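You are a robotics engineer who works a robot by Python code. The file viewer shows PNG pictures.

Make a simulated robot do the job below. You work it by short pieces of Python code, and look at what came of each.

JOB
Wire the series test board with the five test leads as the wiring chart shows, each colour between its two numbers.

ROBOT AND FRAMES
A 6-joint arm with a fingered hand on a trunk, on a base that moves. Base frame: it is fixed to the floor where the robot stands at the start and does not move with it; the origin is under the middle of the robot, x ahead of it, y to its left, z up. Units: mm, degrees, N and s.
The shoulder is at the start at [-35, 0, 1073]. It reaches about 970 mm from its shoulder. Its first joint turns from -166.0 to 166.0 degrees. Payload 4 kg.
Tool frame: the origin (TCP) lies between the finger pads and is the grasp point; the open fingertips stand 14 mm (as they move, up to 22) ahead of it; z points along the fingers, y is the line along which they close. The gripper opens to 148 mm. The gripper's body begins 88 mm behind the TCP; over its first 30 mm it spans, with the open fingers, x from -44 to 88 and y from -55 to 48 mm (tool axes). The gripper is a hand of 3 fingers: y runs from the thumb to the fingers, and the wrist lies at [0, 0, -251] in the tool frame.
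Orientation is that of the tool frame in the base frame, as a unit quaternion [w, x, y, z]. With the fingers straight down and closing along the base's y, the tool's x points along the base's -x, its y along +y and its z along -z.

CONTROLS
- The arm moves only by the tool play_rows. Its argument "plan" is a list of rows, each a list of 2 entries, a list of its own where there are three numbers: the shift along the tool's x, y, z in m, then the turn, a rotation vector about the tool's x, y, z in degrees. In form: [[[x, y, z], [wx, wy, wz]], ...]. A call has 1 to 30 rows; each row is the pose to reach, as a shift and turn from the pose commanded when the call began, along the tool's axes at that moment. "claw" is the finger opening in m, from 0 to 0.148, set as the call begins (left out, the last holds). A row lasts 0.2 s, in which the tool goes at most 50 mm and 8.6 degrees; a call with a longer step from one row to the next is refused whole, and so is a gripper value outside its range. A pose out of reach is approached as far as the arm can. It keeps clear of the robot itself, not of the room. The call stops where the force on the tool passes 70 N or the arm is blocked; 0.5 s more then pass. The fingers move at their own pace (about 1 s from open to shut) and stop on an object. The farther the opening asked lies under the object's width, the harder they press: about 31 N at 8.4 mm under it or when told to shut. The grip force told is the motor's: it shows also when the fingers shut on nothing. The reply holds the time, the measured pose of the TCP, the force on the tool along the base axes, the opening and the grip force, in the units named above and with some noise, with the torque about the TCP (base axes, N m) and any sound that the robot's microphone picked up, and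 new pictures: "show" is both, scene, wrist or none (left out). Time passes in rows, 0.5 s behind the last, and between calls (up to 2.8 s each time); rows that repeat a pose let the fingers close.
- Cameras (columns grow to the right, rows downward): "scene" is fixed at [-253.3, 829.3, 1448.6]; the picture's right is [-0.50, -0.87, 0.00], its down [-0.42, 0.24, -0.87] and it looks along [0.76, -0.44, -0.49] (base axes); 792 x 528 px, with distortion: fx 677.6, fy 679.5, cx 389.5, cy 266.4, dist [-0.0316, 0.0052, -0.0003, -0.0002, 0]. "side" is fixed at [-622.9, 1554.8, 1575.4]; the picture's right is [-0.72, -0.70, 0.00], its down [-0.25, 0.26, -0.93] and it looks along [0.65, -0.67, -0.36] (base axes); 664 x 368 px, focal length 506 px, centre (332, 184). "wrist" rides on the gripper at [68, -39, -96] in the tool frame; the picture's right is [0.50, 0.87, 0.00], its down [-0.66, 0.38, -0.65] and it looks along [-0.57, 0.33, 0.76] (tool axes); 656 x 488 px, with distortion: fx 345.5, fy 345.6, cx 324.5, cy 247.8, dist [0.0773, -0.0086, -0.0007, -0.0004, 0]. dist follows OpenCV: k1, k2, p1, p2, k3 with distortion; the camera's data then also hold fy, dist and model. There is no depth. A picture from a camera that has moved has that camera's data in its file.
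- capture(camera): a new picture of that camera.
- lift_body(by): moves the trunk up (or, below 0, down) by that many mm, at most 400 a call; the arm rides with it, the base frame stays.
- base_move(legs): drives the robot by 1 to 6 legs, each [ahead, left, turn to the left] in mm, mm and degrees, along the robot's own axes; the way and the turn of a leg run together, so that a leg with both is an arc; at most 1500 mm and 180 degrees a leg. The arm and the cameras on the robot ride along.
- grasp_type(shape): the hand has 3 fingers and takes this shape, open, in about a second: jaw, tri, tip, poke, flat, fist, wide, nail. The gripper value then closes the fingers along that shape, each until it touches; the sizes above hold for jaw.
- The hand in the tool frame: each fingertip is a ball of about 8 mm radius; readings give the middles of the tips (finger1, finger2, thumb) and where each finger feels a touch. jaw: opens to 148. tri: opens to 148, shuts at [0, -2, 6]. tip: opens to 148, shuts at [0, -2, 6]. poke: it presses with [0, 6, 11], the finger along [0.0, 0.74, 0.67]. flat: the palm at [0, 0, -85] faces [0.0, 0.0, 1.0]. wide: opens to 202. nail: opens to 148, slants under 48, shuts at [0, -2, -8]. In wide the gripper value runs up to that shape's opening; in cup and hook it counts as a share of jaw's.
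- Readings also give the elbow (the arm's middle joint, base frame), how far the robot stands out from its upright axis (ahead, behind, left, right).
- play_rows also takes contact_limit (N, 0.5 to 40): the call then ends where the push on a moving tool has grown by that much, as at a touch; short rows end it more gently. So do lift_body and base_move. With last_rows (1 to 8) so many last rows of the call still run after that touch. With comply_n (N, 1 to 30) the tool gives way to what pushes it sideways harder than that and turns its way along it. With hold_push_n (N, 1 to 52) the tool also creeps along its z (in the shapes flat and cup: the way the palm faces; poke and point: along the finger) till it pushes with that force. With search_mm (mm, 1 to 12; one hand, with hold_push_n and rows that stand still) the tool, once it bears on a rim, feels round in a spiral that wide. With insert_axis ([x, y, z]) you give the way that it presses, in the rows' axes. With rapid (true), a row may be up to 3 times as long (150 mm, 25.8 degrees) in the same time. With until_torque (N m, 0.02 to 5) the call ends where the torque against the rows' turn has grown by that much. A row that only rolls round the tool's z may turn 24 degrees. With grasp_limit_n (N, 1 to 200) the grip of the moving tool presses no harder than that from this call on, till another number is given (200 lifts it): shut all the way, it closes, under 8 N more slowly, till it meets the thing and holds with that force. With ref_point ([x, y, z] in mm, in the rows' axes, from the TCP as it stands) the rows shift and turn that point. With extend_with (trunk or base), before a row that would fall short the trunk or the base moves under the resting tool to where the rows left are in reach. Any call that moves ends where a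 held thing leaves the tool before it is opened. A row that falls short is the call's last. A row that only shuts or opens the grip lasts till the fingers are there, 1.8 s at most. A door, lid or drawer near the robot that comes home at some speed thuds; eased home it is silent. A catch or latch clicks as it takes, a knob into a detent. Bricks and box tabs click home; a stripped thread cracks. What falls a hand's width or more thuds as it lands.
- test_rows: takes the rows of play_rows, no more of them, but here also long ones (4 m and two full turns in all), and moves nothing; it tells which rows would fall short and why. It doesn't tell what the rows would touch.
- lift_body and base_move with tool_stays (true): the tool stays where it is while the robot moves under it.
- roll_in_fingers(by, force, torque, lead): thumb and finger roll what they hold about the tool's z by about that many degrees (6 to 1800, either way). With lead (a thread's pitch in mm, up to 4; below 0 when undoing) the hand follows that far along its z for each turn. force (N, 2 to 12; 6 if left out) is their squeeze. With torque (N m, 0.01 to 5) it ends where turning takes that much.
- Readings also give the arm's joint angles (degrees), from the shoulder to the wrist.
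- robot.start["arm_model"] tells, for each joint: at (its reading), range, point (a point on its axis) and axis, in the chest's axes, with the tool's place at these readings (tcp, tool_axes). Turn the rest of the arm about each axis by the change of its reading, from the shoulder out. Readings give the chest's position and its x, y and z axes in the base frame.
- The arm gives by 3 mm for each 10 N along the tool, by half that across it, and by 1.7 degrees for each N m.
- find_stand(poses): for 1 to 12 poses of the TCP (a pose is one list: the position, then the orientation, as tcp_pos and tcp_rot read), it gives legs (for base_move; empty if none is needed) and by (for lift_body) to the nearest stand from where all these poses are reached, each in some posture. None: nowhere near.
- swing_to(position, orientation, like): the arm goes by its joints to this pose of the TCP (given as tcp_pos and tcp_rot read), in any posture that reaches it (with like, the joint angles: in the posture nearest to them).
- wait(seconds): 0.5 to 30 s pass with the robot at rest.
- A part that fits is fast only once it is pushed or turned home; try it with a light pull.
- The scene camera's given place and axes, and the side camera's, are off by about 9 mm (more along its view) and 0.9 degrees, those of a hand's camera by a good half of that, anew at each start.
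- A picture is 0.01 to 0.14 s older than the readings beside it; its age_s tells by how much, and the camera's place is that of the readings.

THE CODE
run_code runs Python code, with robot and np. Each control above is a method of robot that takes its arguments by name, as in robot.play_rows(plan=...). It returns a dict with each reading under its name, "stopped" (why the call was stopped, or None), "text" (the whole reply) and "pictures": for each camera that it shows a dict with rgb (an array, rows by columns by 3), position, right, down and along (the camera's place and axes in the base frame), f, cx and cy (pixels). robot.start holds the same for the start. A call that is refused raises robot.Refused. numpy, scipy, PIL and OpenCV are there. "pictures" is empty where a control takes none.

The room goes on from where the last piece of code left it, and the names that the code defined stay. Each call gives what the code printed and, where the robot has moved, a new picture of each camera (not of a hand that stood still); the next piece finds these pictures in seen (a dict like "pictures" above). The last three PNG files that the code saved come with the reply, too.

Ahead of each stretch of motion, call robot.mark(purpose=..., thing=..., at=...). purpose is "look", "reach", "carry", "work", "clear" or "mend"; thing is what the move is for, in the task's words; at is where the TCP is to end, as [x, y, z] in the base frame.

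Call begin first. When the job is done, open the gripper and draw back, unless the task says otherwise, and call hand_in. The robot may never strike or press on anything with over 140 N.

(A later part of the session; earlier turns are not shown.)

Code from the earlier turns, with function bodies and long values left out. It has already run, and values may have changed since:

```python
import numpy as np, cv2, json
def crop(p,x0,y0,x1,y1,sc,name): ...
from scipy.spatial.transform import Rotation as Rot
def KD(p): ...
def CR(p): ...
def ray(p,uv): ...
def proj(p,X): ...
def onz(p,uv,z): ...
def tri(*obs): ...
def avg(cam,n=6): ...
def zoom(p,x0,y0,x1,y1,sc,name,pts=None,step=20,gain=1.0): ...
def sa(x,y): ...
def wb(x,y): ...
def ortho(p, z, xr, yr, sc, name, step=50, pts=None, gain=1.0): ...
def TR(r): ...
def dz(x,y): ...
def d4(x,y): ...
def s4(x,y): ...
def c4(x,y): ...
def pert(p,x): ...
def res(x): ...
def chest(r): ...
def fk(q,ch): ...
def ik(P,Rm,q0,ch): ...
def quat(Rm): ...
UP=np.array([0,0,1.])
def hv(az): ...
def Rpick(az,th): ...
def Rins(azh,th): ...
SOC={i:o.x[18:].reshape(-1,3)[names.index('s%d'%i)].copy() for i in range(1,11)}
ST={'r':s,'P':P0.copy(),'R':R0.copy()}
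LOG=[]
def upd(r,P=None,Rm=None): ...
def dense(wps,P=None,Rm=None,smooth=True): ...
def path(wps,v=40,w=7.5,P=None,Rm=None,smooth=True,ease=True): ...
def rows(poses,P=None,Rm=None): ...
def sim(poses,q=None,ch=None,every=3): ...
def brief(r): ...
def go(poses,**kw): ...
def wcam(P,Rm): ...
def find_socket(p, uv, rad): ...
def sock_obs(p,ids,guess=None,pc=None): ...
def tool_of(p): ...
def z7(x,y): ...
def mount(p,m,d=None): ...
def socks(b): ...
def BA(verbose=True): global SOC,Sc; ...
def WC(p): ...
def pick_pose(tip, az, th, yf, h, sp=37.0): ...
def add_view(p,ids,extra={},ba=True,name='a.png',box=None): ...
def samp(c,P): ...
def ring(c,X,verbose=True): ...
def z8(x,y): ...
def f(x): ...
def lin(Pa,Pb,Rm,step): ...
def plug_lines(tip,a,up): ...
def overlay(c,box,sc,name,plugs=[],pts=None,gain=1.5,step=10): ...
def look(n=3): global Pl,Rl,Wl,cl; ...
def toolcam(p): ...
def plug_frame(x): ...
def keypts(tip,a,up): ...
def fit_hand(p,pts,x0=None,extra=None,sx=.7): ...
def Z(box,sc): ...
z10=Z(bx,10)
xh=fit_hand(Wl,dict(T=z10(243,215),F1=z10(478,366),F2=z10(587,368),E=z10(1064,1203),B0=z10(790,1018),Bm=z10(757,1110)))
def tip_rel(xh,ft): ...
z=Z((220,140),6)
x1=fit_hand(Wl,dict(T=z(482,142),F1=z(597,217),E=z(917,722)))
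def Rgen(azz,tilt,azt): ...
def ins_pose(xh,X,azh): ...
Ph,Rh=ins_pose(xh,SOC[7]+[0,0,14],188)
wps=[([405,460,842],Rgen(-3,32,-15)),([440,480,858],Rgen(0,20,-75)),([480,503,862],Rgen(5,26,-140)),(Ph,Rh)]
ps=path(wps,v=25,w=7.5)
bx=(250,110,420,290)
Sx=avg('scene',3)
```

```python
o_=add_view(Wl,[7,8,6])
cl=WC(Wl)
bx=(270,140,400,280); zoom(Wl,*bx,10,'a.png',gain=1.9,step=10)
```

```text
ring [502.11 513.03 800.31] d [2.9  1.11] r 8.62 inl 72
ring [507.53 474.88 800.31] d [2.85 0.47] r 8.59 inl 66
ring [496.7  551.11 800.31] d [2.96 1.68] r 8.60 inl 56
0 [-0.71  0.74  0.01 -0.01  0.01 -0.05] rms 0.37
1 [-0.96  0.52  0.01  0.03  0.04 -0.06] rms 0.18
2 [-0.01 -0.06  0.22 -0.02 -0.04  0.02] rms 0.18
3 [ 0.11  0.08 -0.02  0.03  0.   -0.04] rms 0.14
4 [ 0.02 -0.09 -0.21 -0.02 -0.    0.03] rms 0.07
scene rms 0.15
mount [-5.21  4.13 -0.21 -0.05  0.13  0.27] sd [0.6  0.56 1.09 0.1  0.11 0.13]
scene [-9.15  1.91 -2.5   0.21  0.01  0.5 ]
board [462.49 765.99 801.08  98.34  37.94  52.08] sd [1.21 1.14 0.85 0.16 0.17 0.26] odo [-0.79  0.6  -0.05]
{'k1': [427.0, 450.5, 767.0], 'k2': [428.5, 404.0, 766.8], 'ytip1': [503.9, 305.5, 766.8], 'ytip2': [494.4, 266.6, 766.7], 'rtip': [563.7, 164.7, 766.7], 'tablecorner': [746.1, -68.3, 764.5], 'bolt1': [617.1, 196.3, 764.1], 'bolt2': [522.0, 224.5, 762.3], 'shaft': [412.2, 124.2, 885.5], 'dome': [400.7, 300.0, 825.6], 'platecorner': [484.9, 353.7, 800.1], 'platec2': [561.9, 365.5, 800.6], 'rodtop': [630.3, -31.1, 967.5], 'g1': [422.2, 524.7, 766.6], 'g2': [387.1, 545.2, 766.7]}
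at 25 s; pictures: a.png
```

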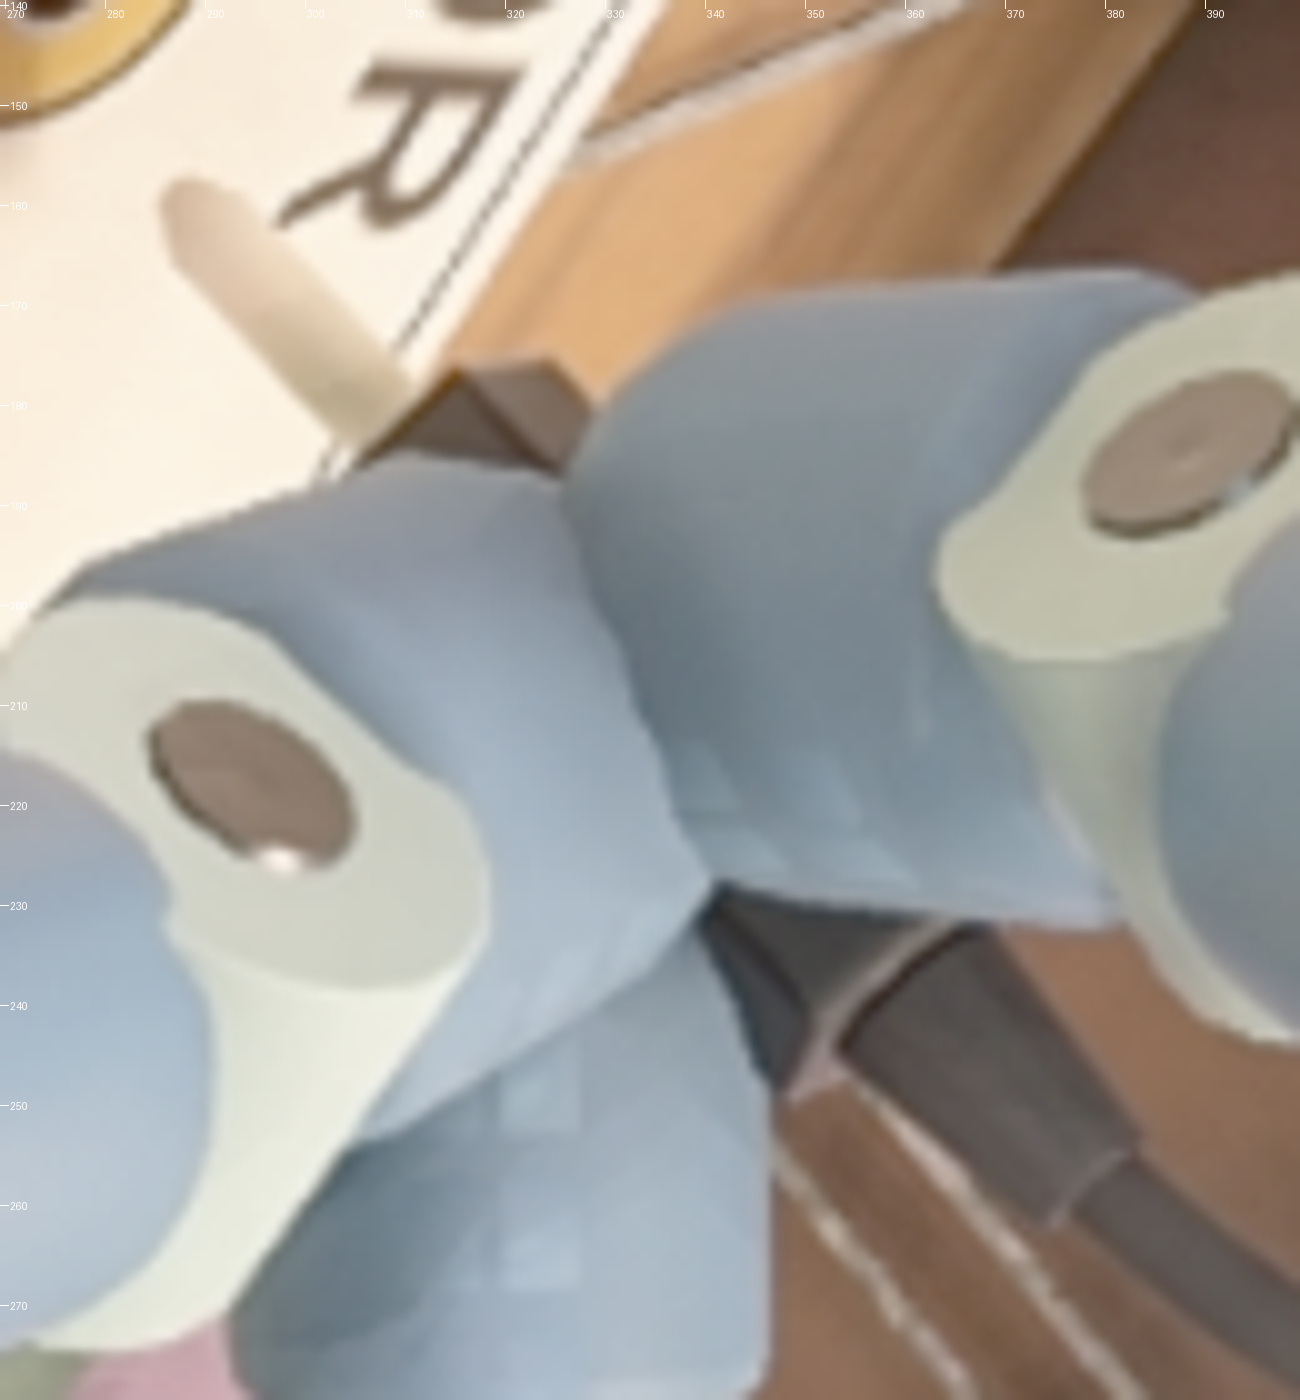

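```python
z10=Z(bx,10)
xh=fit_hand(Wl,dict(T=z10(200,217),F1=z10(457,367),F2=z10(550,361),E=z10(1100,1185),B0=z10(815,1020),Bm=z10(785,1102)))
tip_rel(xh,np.mean([LOG[-1]['fingertips'],LOG[-3]['fingertips']],0))
Xs=ring(cl,SOC[7]); tip,a,up=plug_frame(xh); print('tip',Pl+Rl@tip,'axis',Rl@a,'socket',Xs)
overlay(toolcam(Wl),bx,10,'b.png',[plug_frame(xh)],gain=1.7)
```

```text
x [ 0.19 10.29  7.08 41.3  -1.06 -0.09] sd [0.45 0.33 0.74 0.9  0.6  1.77] tip [  0.86 -16.75  30.83] res [-0.3  0.4 -0.2  0.7  0.7 -0.6 -0.2  0.1  0.6  0.1 -0.8 -0.6  0.7 -0.4 -0. ]
behind tip 32.4 lat -8.8 up 4.7 dist 10.0
behind tip 33.0 lat 9.9 up 5.5 dist 11.3
behind tip 29.0 lat 0.4 up 9.7 dist 9.7
ring [499.86 512.81 801.08] d [0.25 0.03] r 8.52 inl 72
tip [494.84 512.49 814.97] axis [-0.08 -0.02 -1.  ] socket [499.86 512.81 801.08]
at 25 s; pictures: b.png
```

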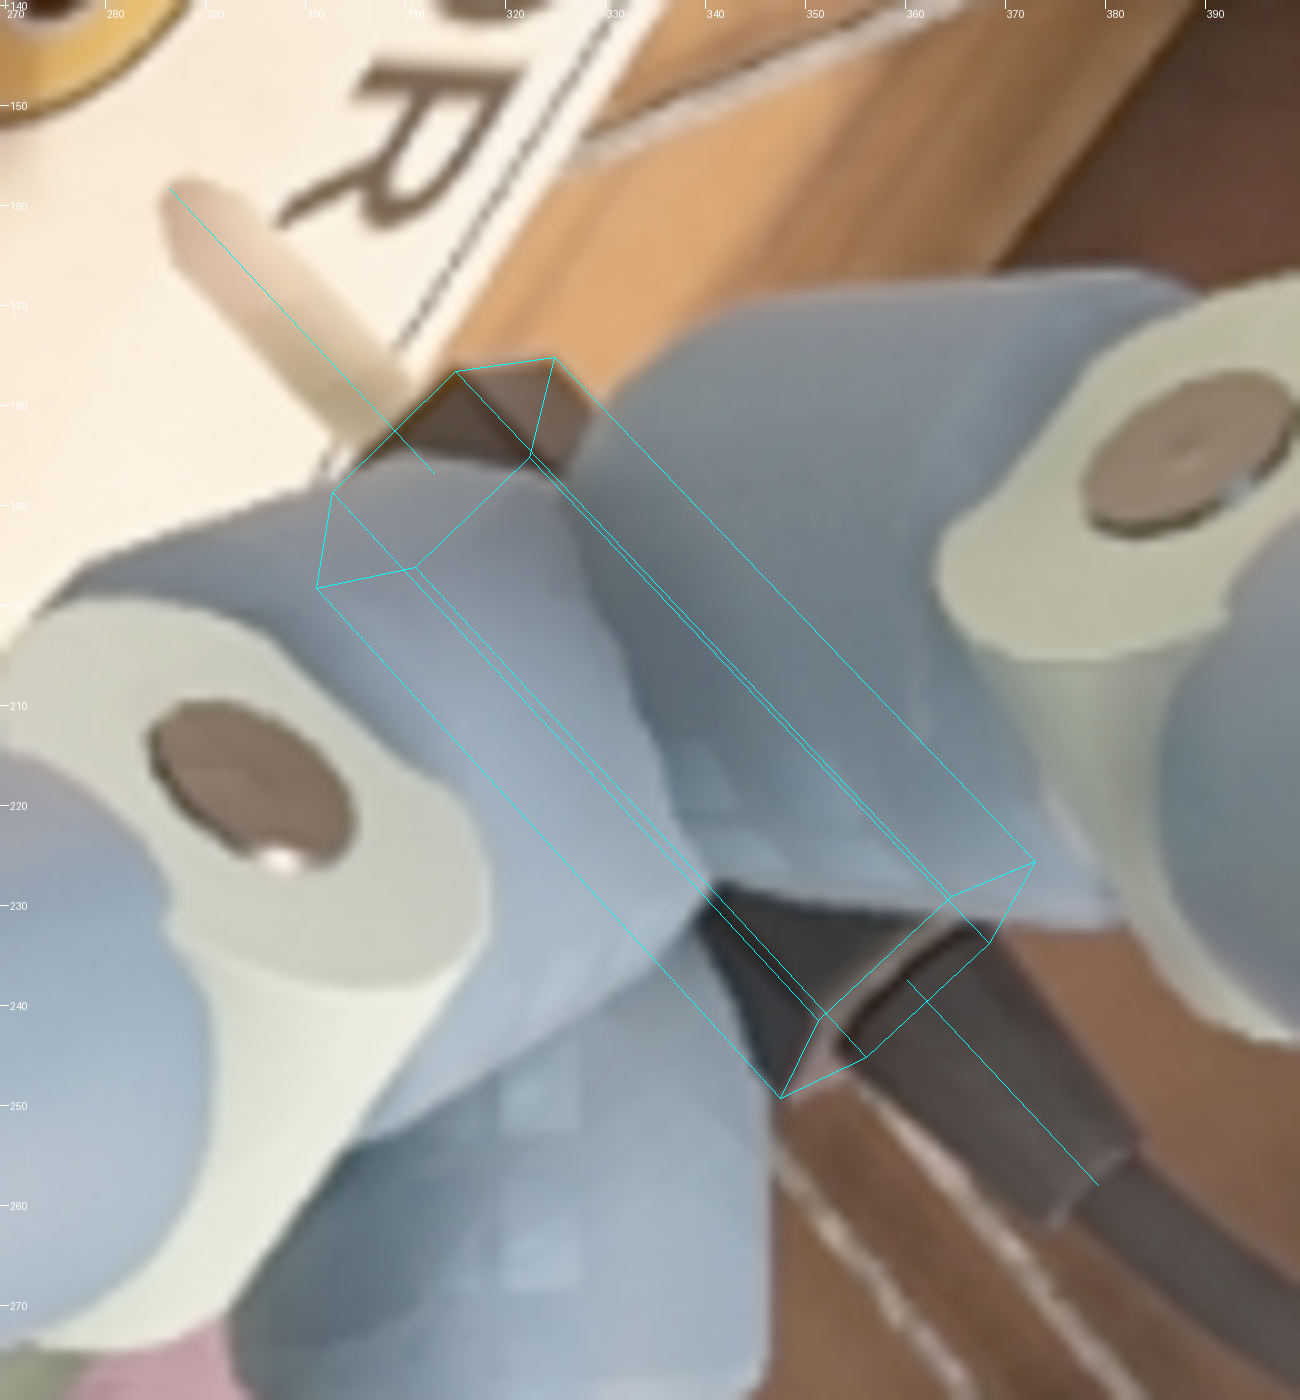

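```python
def rel_target(Pt,Rt):
    # target given in the frame of the last look -> commanded frame
    dR=Rt@Rl.T; return ST['P']+(Pt-Pl), dR@ST['R']
x2=xh.copy(); 
Pt,Rt=ins_pose(xh,Xs+[0,0,3],188)
Pt,Rt=rel_target(Pt,Rt)
r=go(path([(Pt,Rt)],v=6,w=2.5))
ft=look()
overlay(toolcam(Wl),bx,10,'b.png',[plug_frame(xh)],gain=1.7)
```

```text
stopped None | time 26.4 | tcp_pos [488.2, 508.2, 837.3] | tcp_rot [0.278, 0.594, 0.69, 0.306] | ft_force [-0.9, -0.5, 0.5] | wrist_torque [0.03, 0.0, -0.01] | width 0.0 | grip_force 20.4 | fingertips [[8.9, 5.6, 5.7], [-9.7, 4.3, 5.1], [-0.3, -1.0, 3.5]] | joint angles [-43.7, 14.9, 0.0, 116.6, -101.4, 33.4, 120.1] | joints allow a turn about the tool's z of [50.0, -290.0] | trunk travel left (down, up) [-76.0, 241.0] | robot x, y, heading [0.9, 197.0, -0.4] | chest position [-56.0, 198.2, 929.0]
tool [487.4  509.68 836.64] cmd [488.31 509.29 836.22] tips [[494.1, 519.6, 836.9], [495.4, 501.0, 836.7], [489.4, 509.6, 833.6]]
at 26 s; pictures: scene, wrist, side, b.png
```

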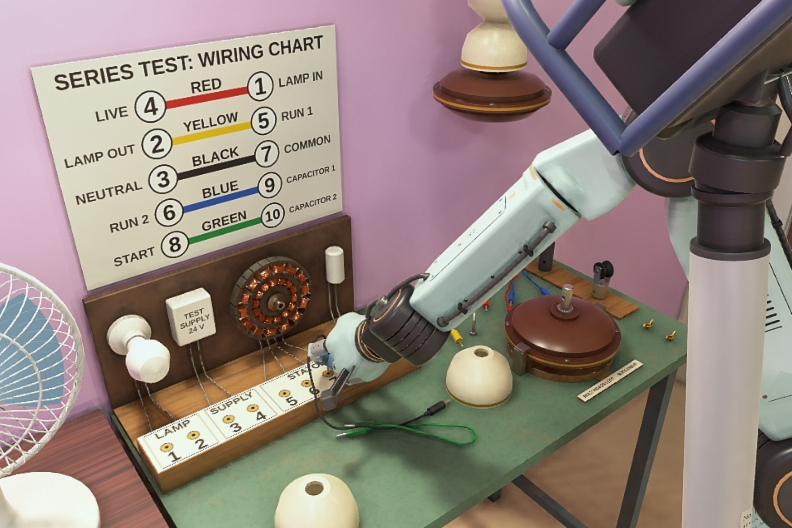

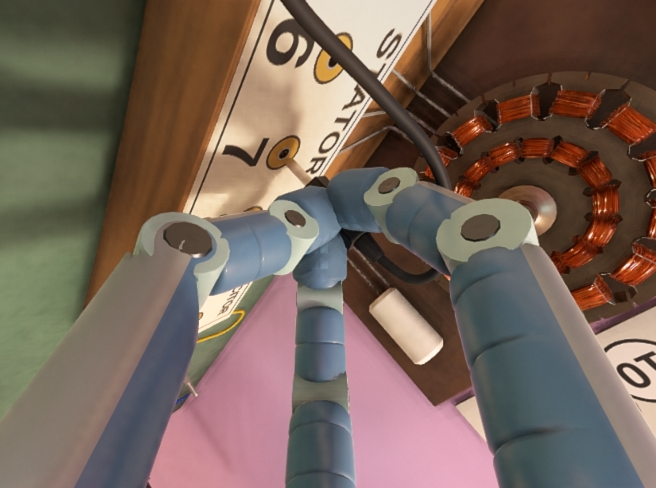

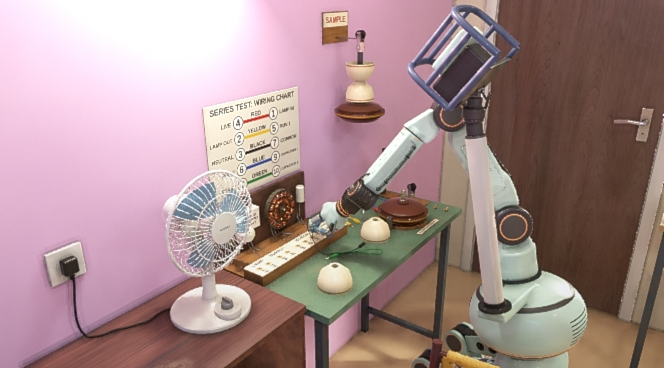

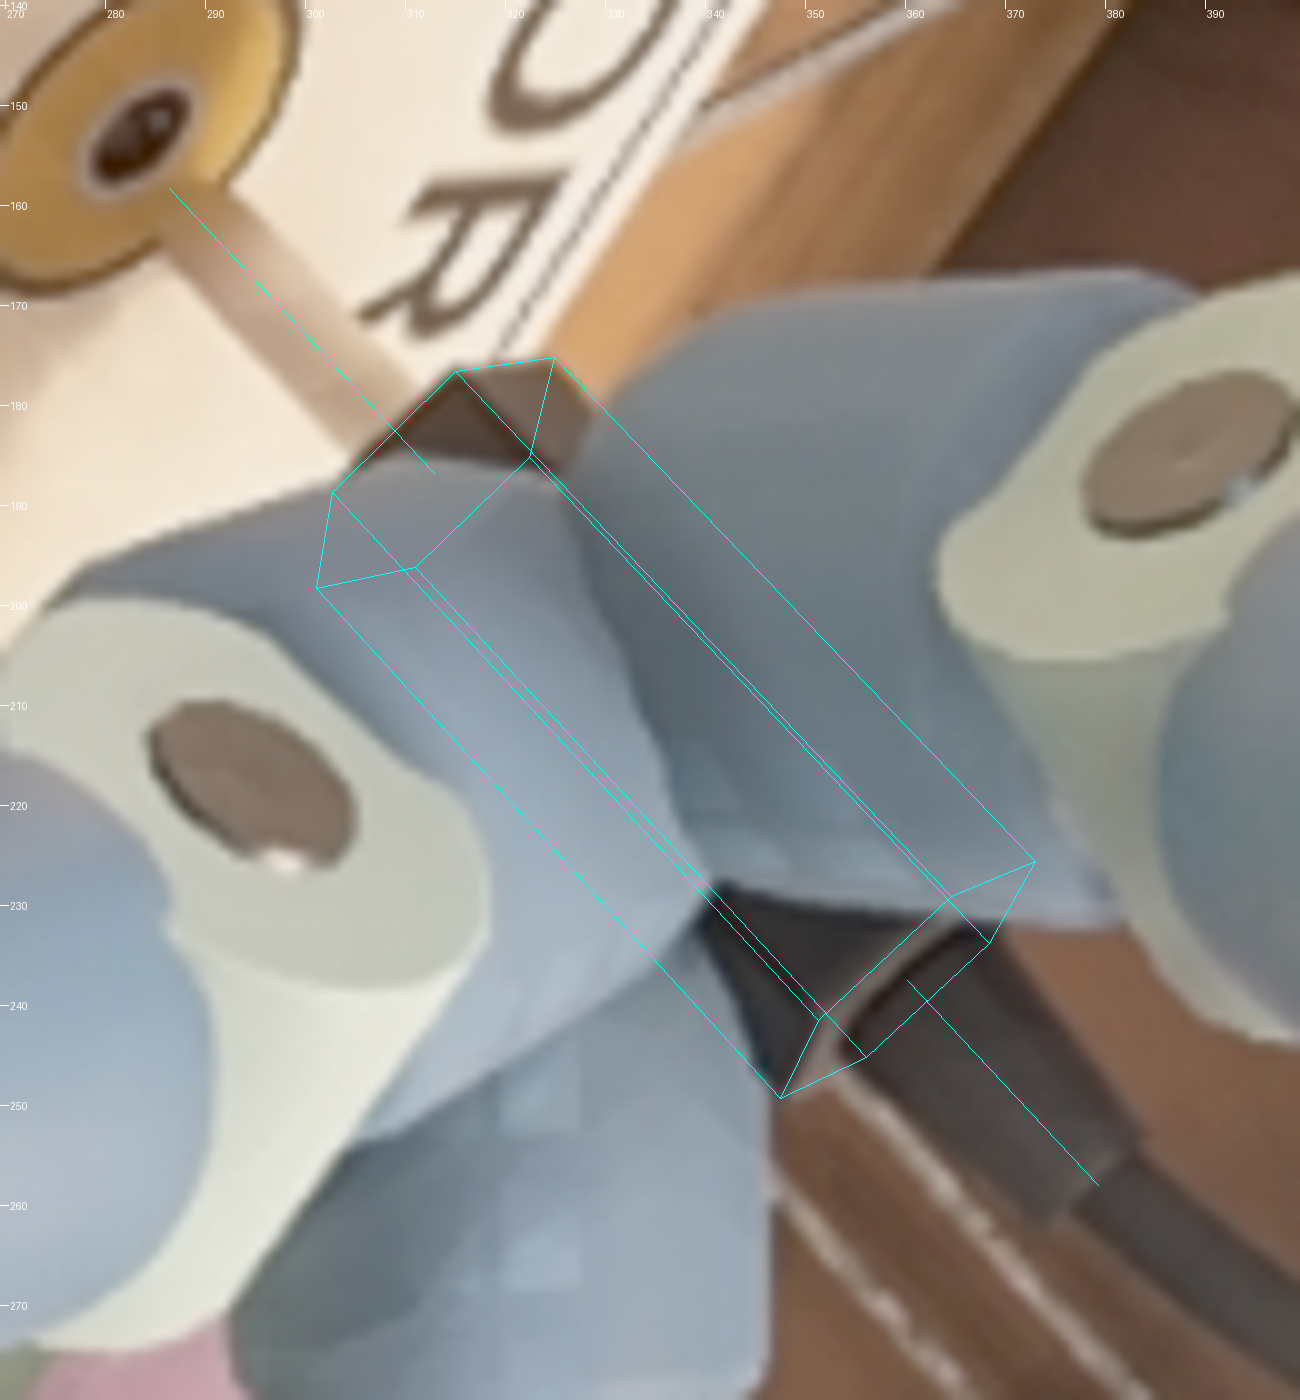

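```python
Xs=ring(cl,SOC[7]); tip,a,up=plug_frame(xh); T=Pl+Rl@tip; print('tip',T,'axis',Rl@a,'socket',Xs)
d=Xs-T; Pa=ST['P']+[d[0],d[1],-1.0]; Rt=ST['R']
Pe=Pa+[0,0,d[2]+1-8]
robot.mark(purpose='work',thing='black plug into socket 7',at=(Pa+[0,0,d[2]+1-16]).tolist())
r=go([(Pa,Rt)]+lin(Pa,Pe,Rt,1.0),contact_limit=4)
ft=look()
overlay(toolcam(Wl),bx,10,'b.png',[plug_frame(xh)],gain=1.7)
print('tip',Pl+Rl@tip)
```

```text
ring [499.54 512.01 801.08] d [-0.07 -0.76] r 8.52 inl 67
tip [499.48 511.5  803.73] axis [ 0. -0. -1.] socket [499.54 512.01 801.08]
stopped stopped in row 11: the force on the tool changed by as much as was asked; the commanded pose now lies on the row's line, as far along as the tool got | time 29.2 | tcp_pos [488.0, 509.2, 827.6] | tcp_rot [0.278, 0.594, 0.691, 0.305] | ft_force [-0.1, 0.2, 0.5] | wrist_torque [0.01, 0.04, 0.02] | width 0.0 | grip_force 20.7 | fingertips [[8.8, 4.8, 5.5], [-9.7, 4.3, 5.1], [0.1, -0.1, 3.8]] | joint angles [-43.6, 15.9, 0.0, 116.9, -103.2, 33.5, 122.3] | joints allow a turn about the tool's z of [50.0, -290.0] | trunk travel left (down, up) [-76.0, 241.0] | robot x, y, heading [0.9, 197.0, -0.4] | chest position [-56.0, 198.2, 929.0] | stopped in row 11 the force on the tool changed by as much as was asked; the commanded pose now lies on the row's line, as far along as the tool got
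tool [486.64 510.07 827.92] cmd [488.  509.2 827.6] tips [[492.6, 519.8, 827.7], [494.6, 501.4, 828.0], [489.4, 510.5, 825.3]]
tip [498.67 511.83 794.99]
at 29 s; pictures: scene, wrist, side, b.png
```

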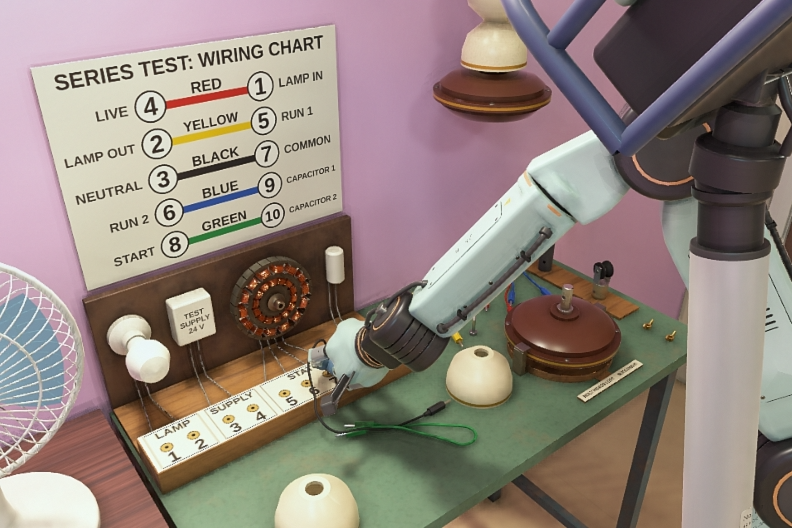

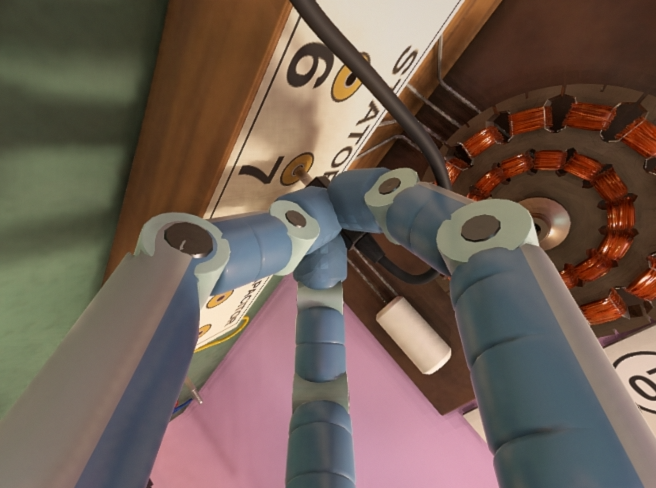

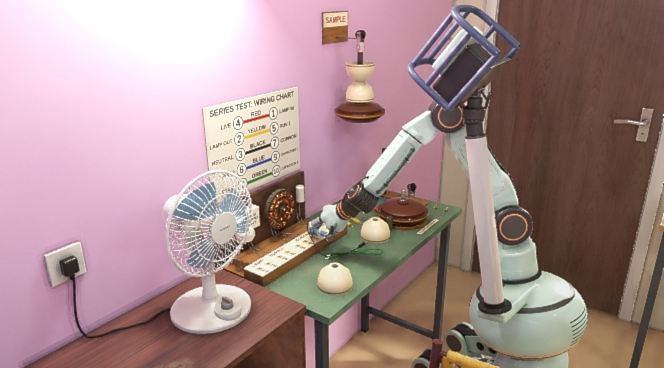

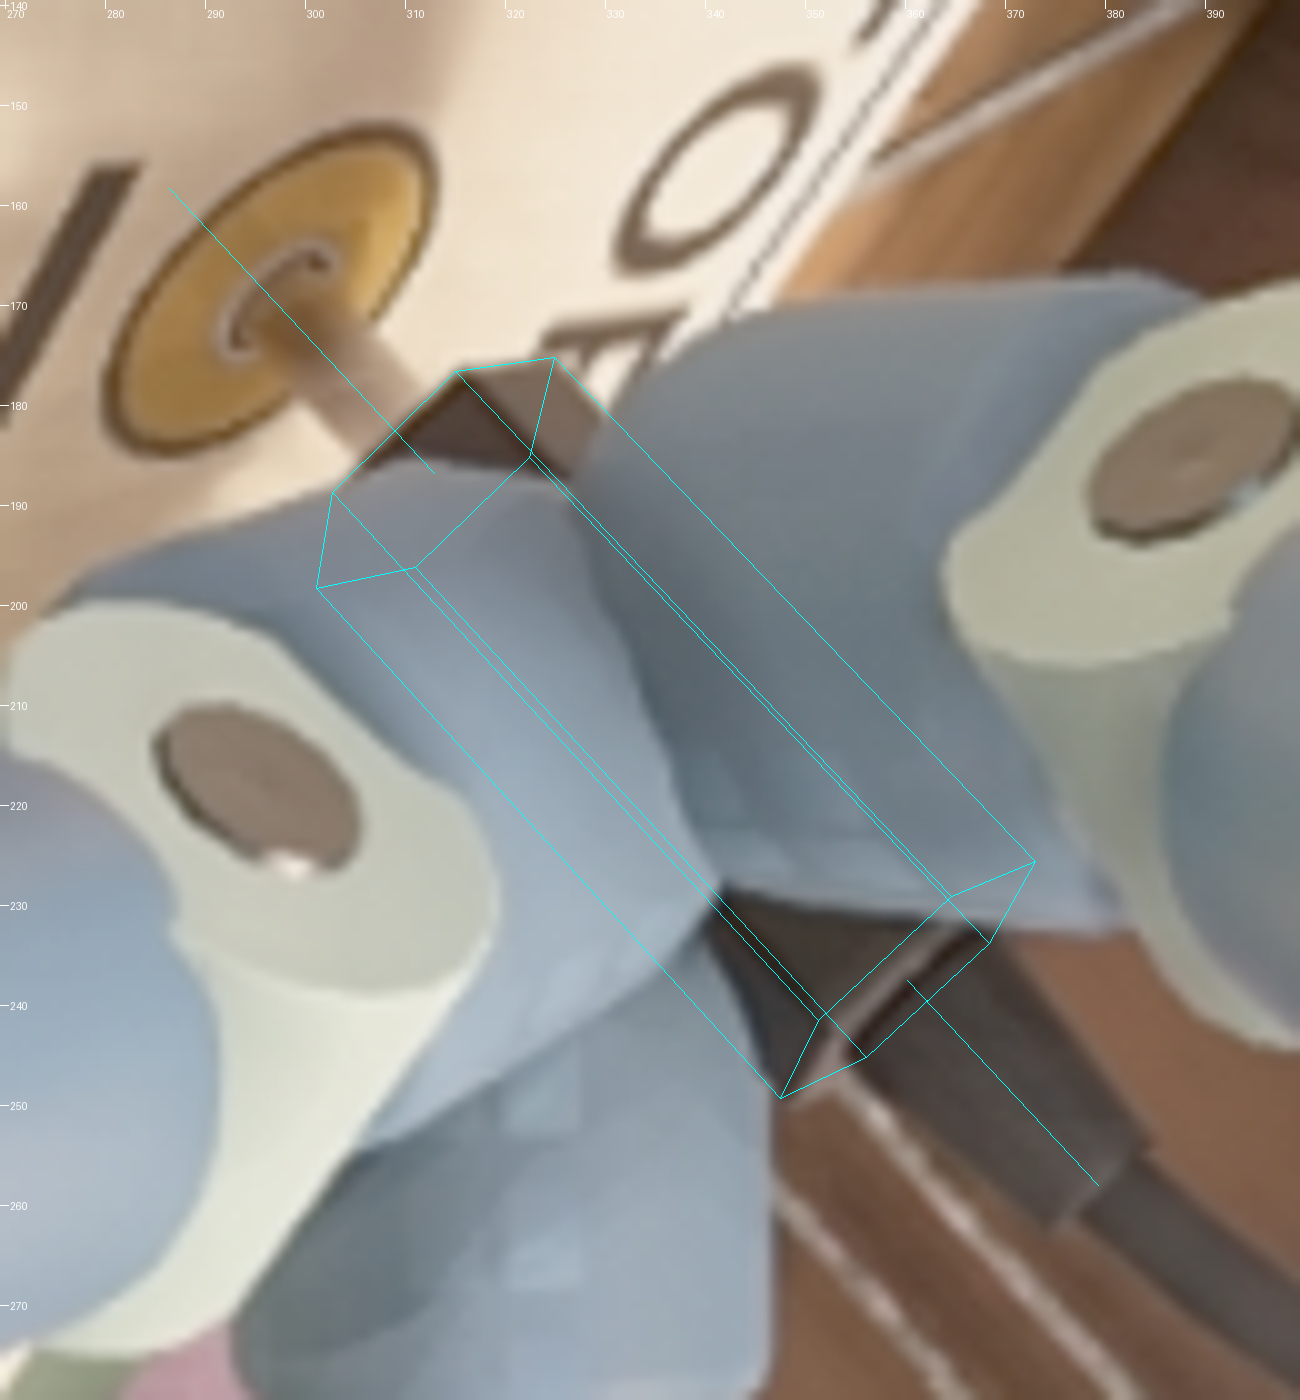

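```python
Pa=ST['P'].copy(); ST['R']=Rt
r=go(lin(Pa,Pa-[0,0,12],Rt,1.0),contact_limit=18)
ft=look()
overlay(toolcam(Wl),bx,10,'b.png',[plug_frame(xh)],gain=1.7)
print('tip',Pl+Rl@tip)
```

```text
stopped None | time 32.0 | tcp_pos [487.0, 509.3, 821.5] | tcp_rot [0.281, 0.592, 0.689, 0.309] | ft_force [-2.5, 0.4, 10.2] | wrist_torque [0.01, -0.13, 0.02] | width 0.0 | grip_force 20.2 | fingertips [[9.3, 6.1, 5.7], [-8.7, 5.1, 6.1], [0.1, -0.1, 3.8]] | joint angles [-43.5, 16.7, 0.0, 117.4, -106.2, 34.0, 125.4] | joints allow a turn about the tool's z of [40.0, -290.0] | trunk travel left (down, up) [-76.0, 241.0] | robot x, y, heading [0.9, 197.0, -0.4] | chest position [-57.3, 196.9, 928.5]
tool [487.37 509.92 820.81] cmd [487.  509.3 821.5] tips [[494.3, 520.3, 821.5], [496.5, 502.4, 820.9], [490.2, 510.4, 818.3]]
tip [499.69 511.83 788.  ]
at 32 s; pictures: scene, wrist, side, b.png
```

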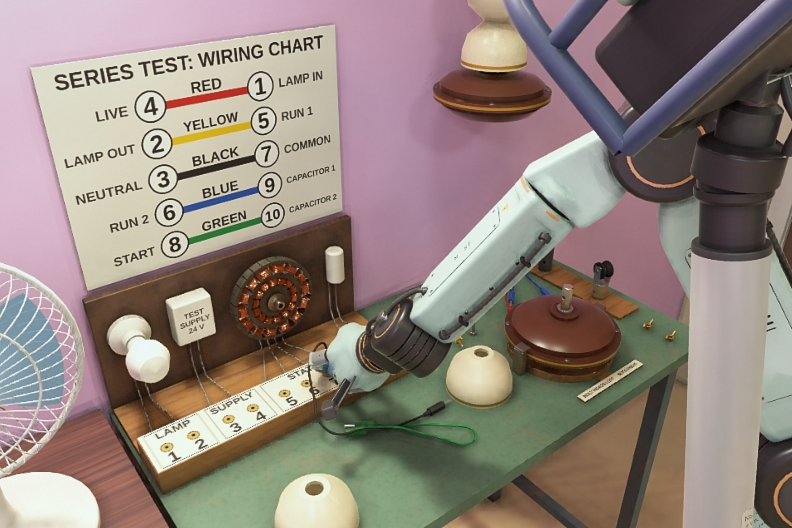

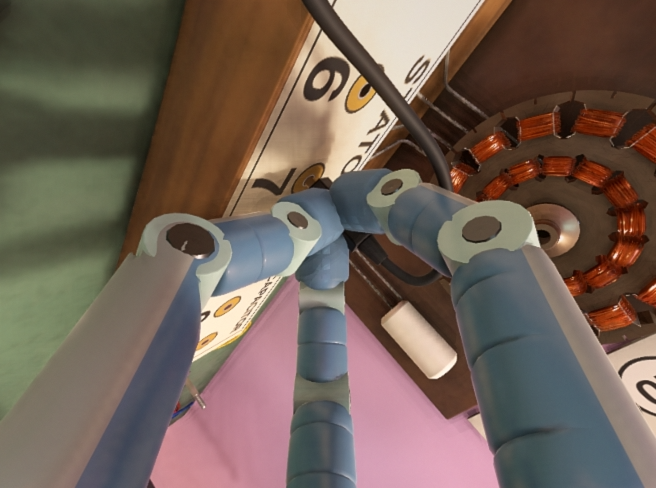

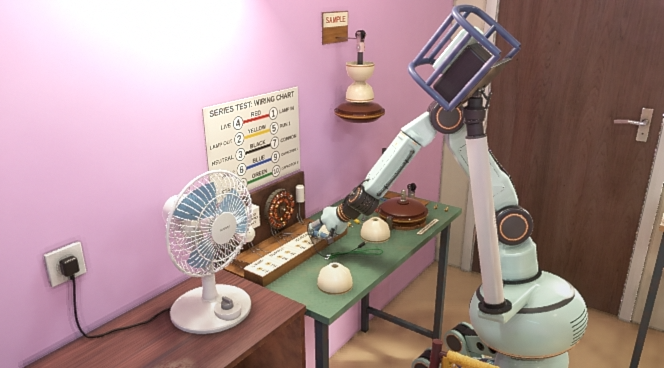

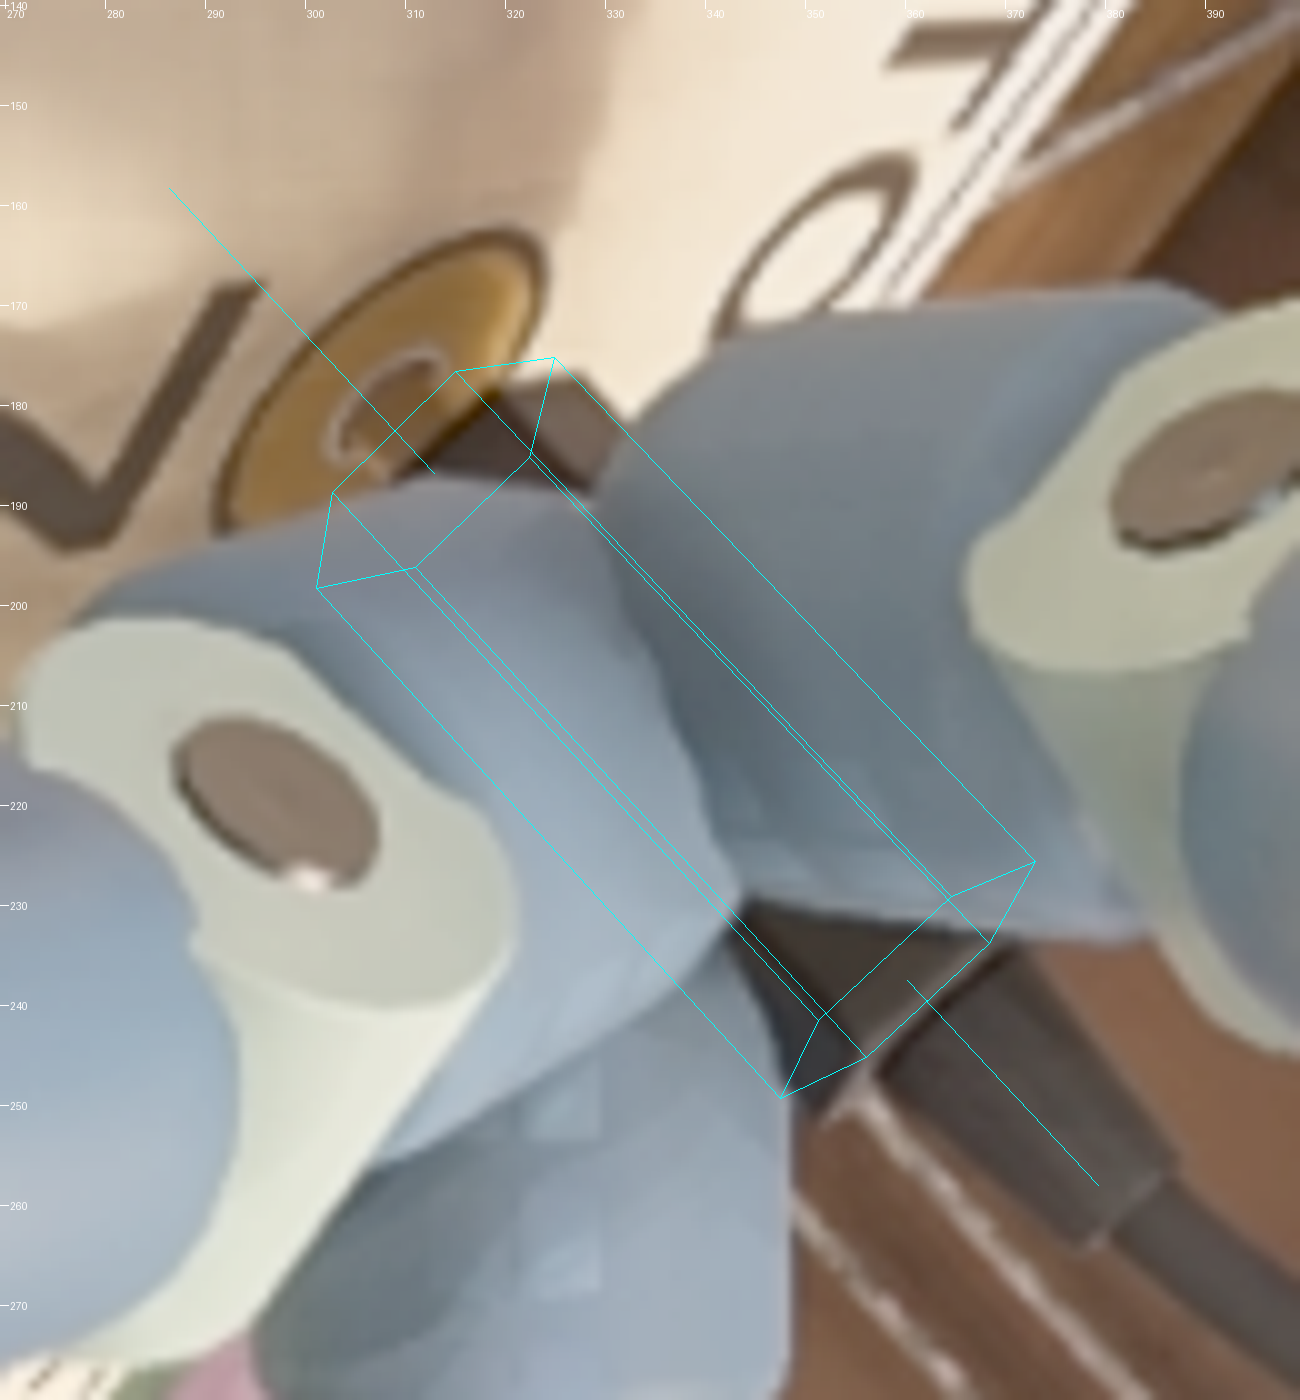

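```python
Pa=ST['P'].copy(); ST['R']=Rt
r=go(lin(Pa,Pa+[-0.6,0,-8],Rt,1.0),contact_limit=12)
ft=look()
overlay(toolcam(Wl),bx,10,'b.png',[plug_frame(xh)],gain=1.7)
print('tip',Pl+Rl@tip)
```

```text
stopped None | time 34.1 | tcp_pos [488.5, 508.9, 815.5] | tcp_rot [0.281, 0.593, 0.688, 0.31] | ft_force [-3.7, -0.9, 13.5] | wrist_torque [0.01, -0.16, -0.04] | width 0.0 | grip_force 19.8 | fingertips [[8.7, 6.3, 6.0], [-8.4, 5.6, 6.3], [0.4, 0.4, 2.8]] | touch [None, [-4.8, 6.7, 10.1], None] | joint angles [-43.5, 17.6, 0.0, 117.6, -107.7, 34.4, 127.3] | joints allow a turn about the tool's z of [40.0, -300.0] | trunk travel left (down, up) [-76.0, 241.0] | robot x, y, heading [0.9, 197.0, -0.4] | chest position [-57.6, 196.7, 928.5] | heard snap
tool [485.34 510.58 815.12] cmd [486.4 509.3 813.5] tips [[492.7, 520.4, 815.8], [494.9, 503.5, 815.5], [487.7, 511.3, 813.6]]
tip [497.76 512.51 782.34]
at 34 s; pictures: scene, wrist, side, b.png
```

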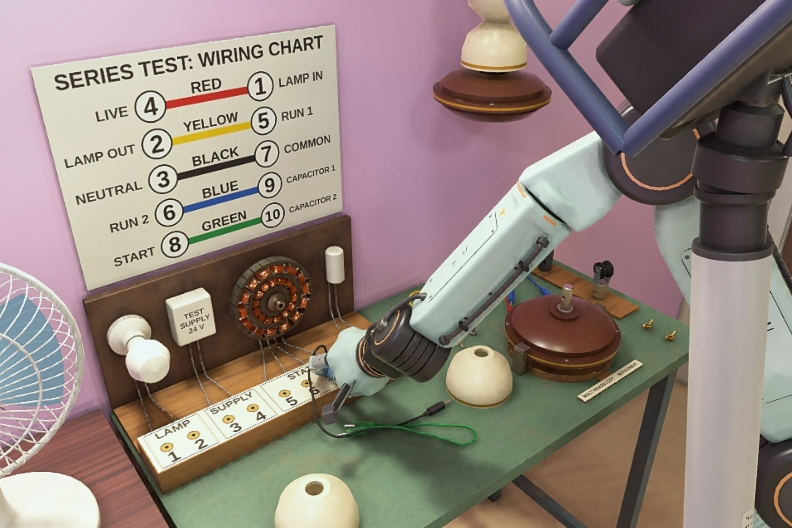

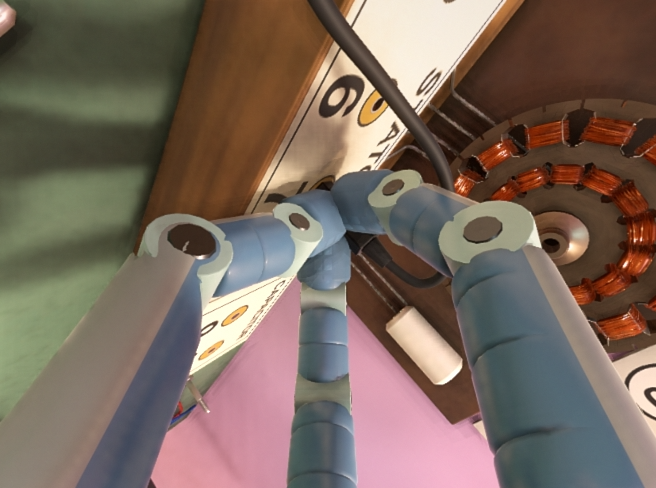

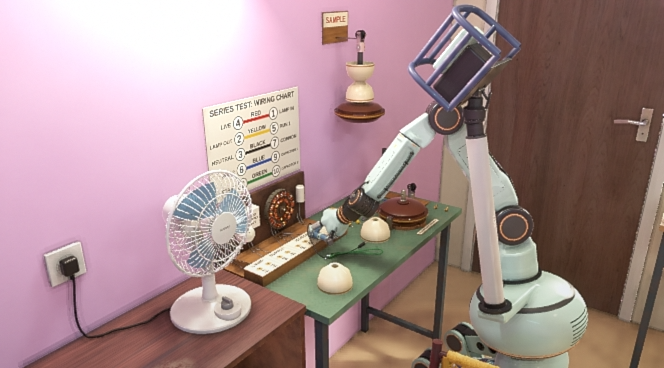

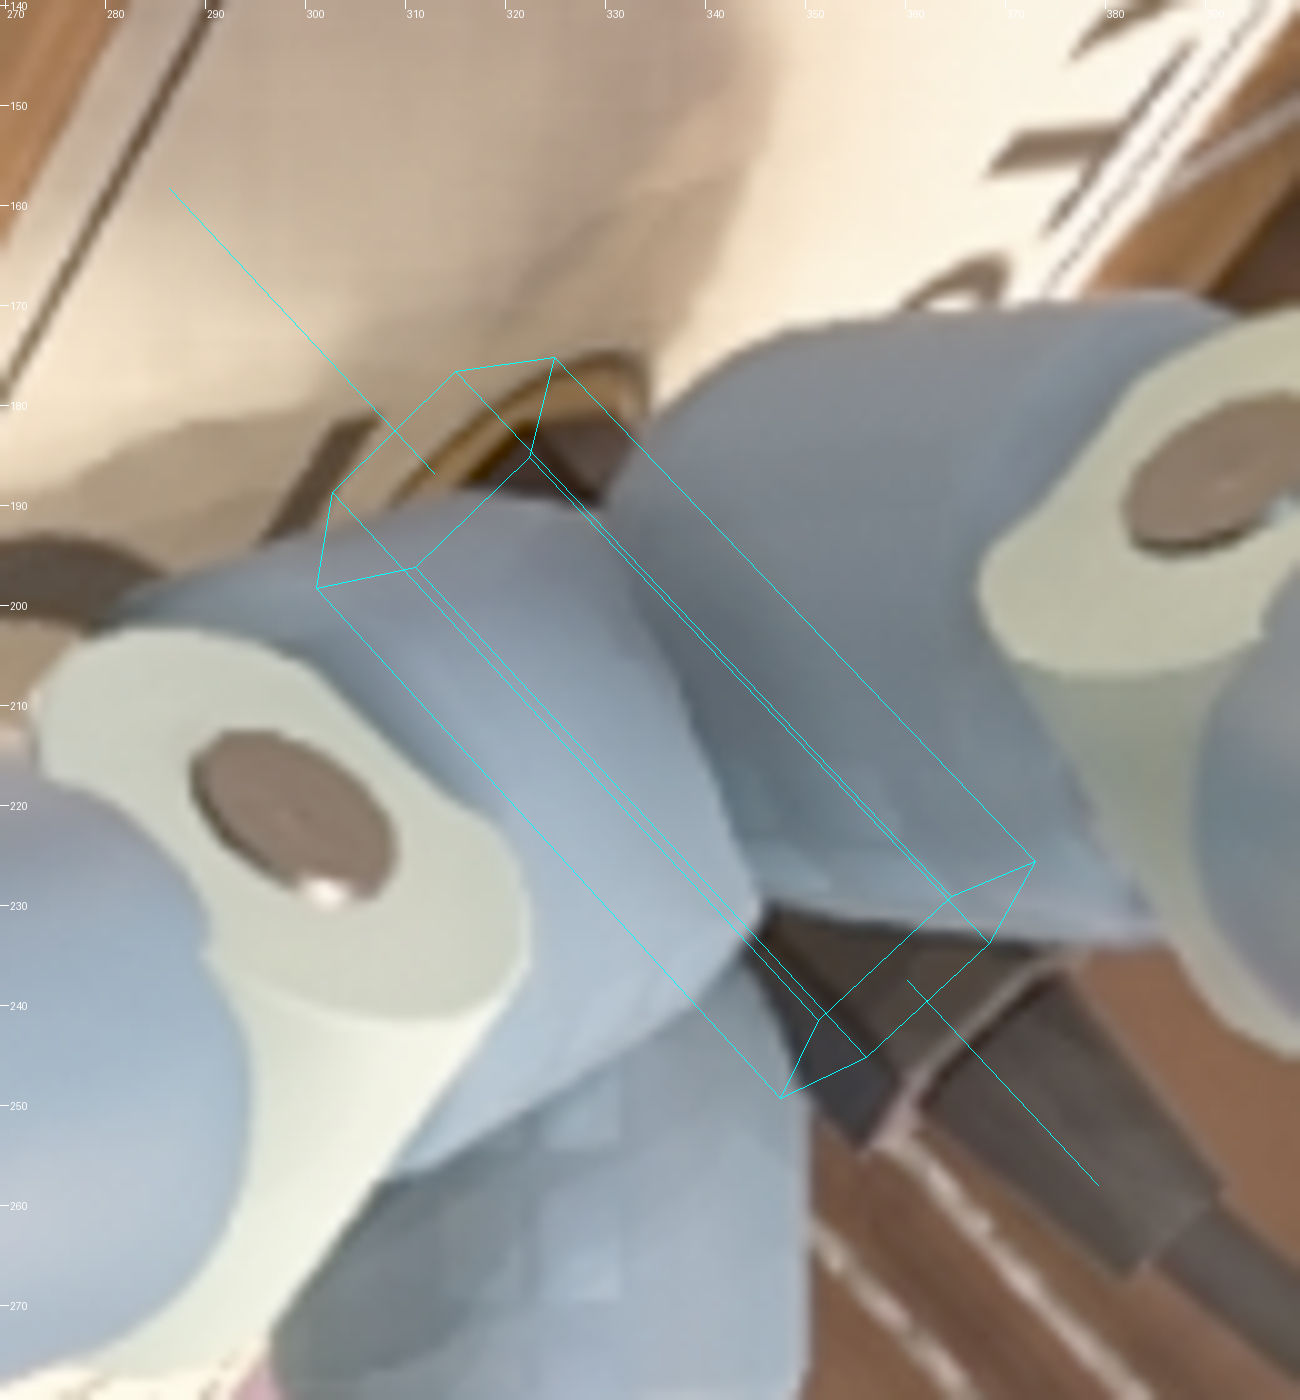

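```python
Pa=ST['P'].copy(); ST['R']=Rt
r=go(lin(Pa,Pa+[0.3,0,8.5],Rt,2.2)+[(Pa+[0.3,0,8.5],Rt)])
ft=look()
overlay(toolcam(Wl),bx,7,'b.png',[],gain=1.7)
Sx=avg('scene',3); zoom(Sx,290,330,520,480,6,'a.png',gain=1.2)
```

```text
stopped None | time 35.3 | tcp_pos [487.6, 509.0, 816.2] | tcp_rot [0.278, 0.593, 0.691, 0.305] | ft_force [-2.5, -0.3, -2.2] | wrist_torque [-0.01, 0.09, 0.05] | width 0.0 | grip_force 19.3 | fingertips [[8.8, 4.5, 6.0], [-10.1, 4.5, 5.9], [0.2, 0.1, 3.8]] | joint angles [-43.4, 17.1, 0.0, 117.3, -105.8, 33.7, 125.1] | joints allow a turn about the tool's z of [40.0, -290.0] | trunk travel left (down, up) [-76.0, 241.0] | robot x, y, heading [0.9, 197.0, -0.4] | chest position [-56.1, 199.2, 929.7]
tool [485.86 509.3  818.29] cmd [487.6 509.  816.2] tips [[492.0, 519.0, 817.5], [494.6, 500.3, 818.0], [488.7, 509.8, 815.9]]
at 35 s; pictures: scene, wrist, side, b.png, a.png
```

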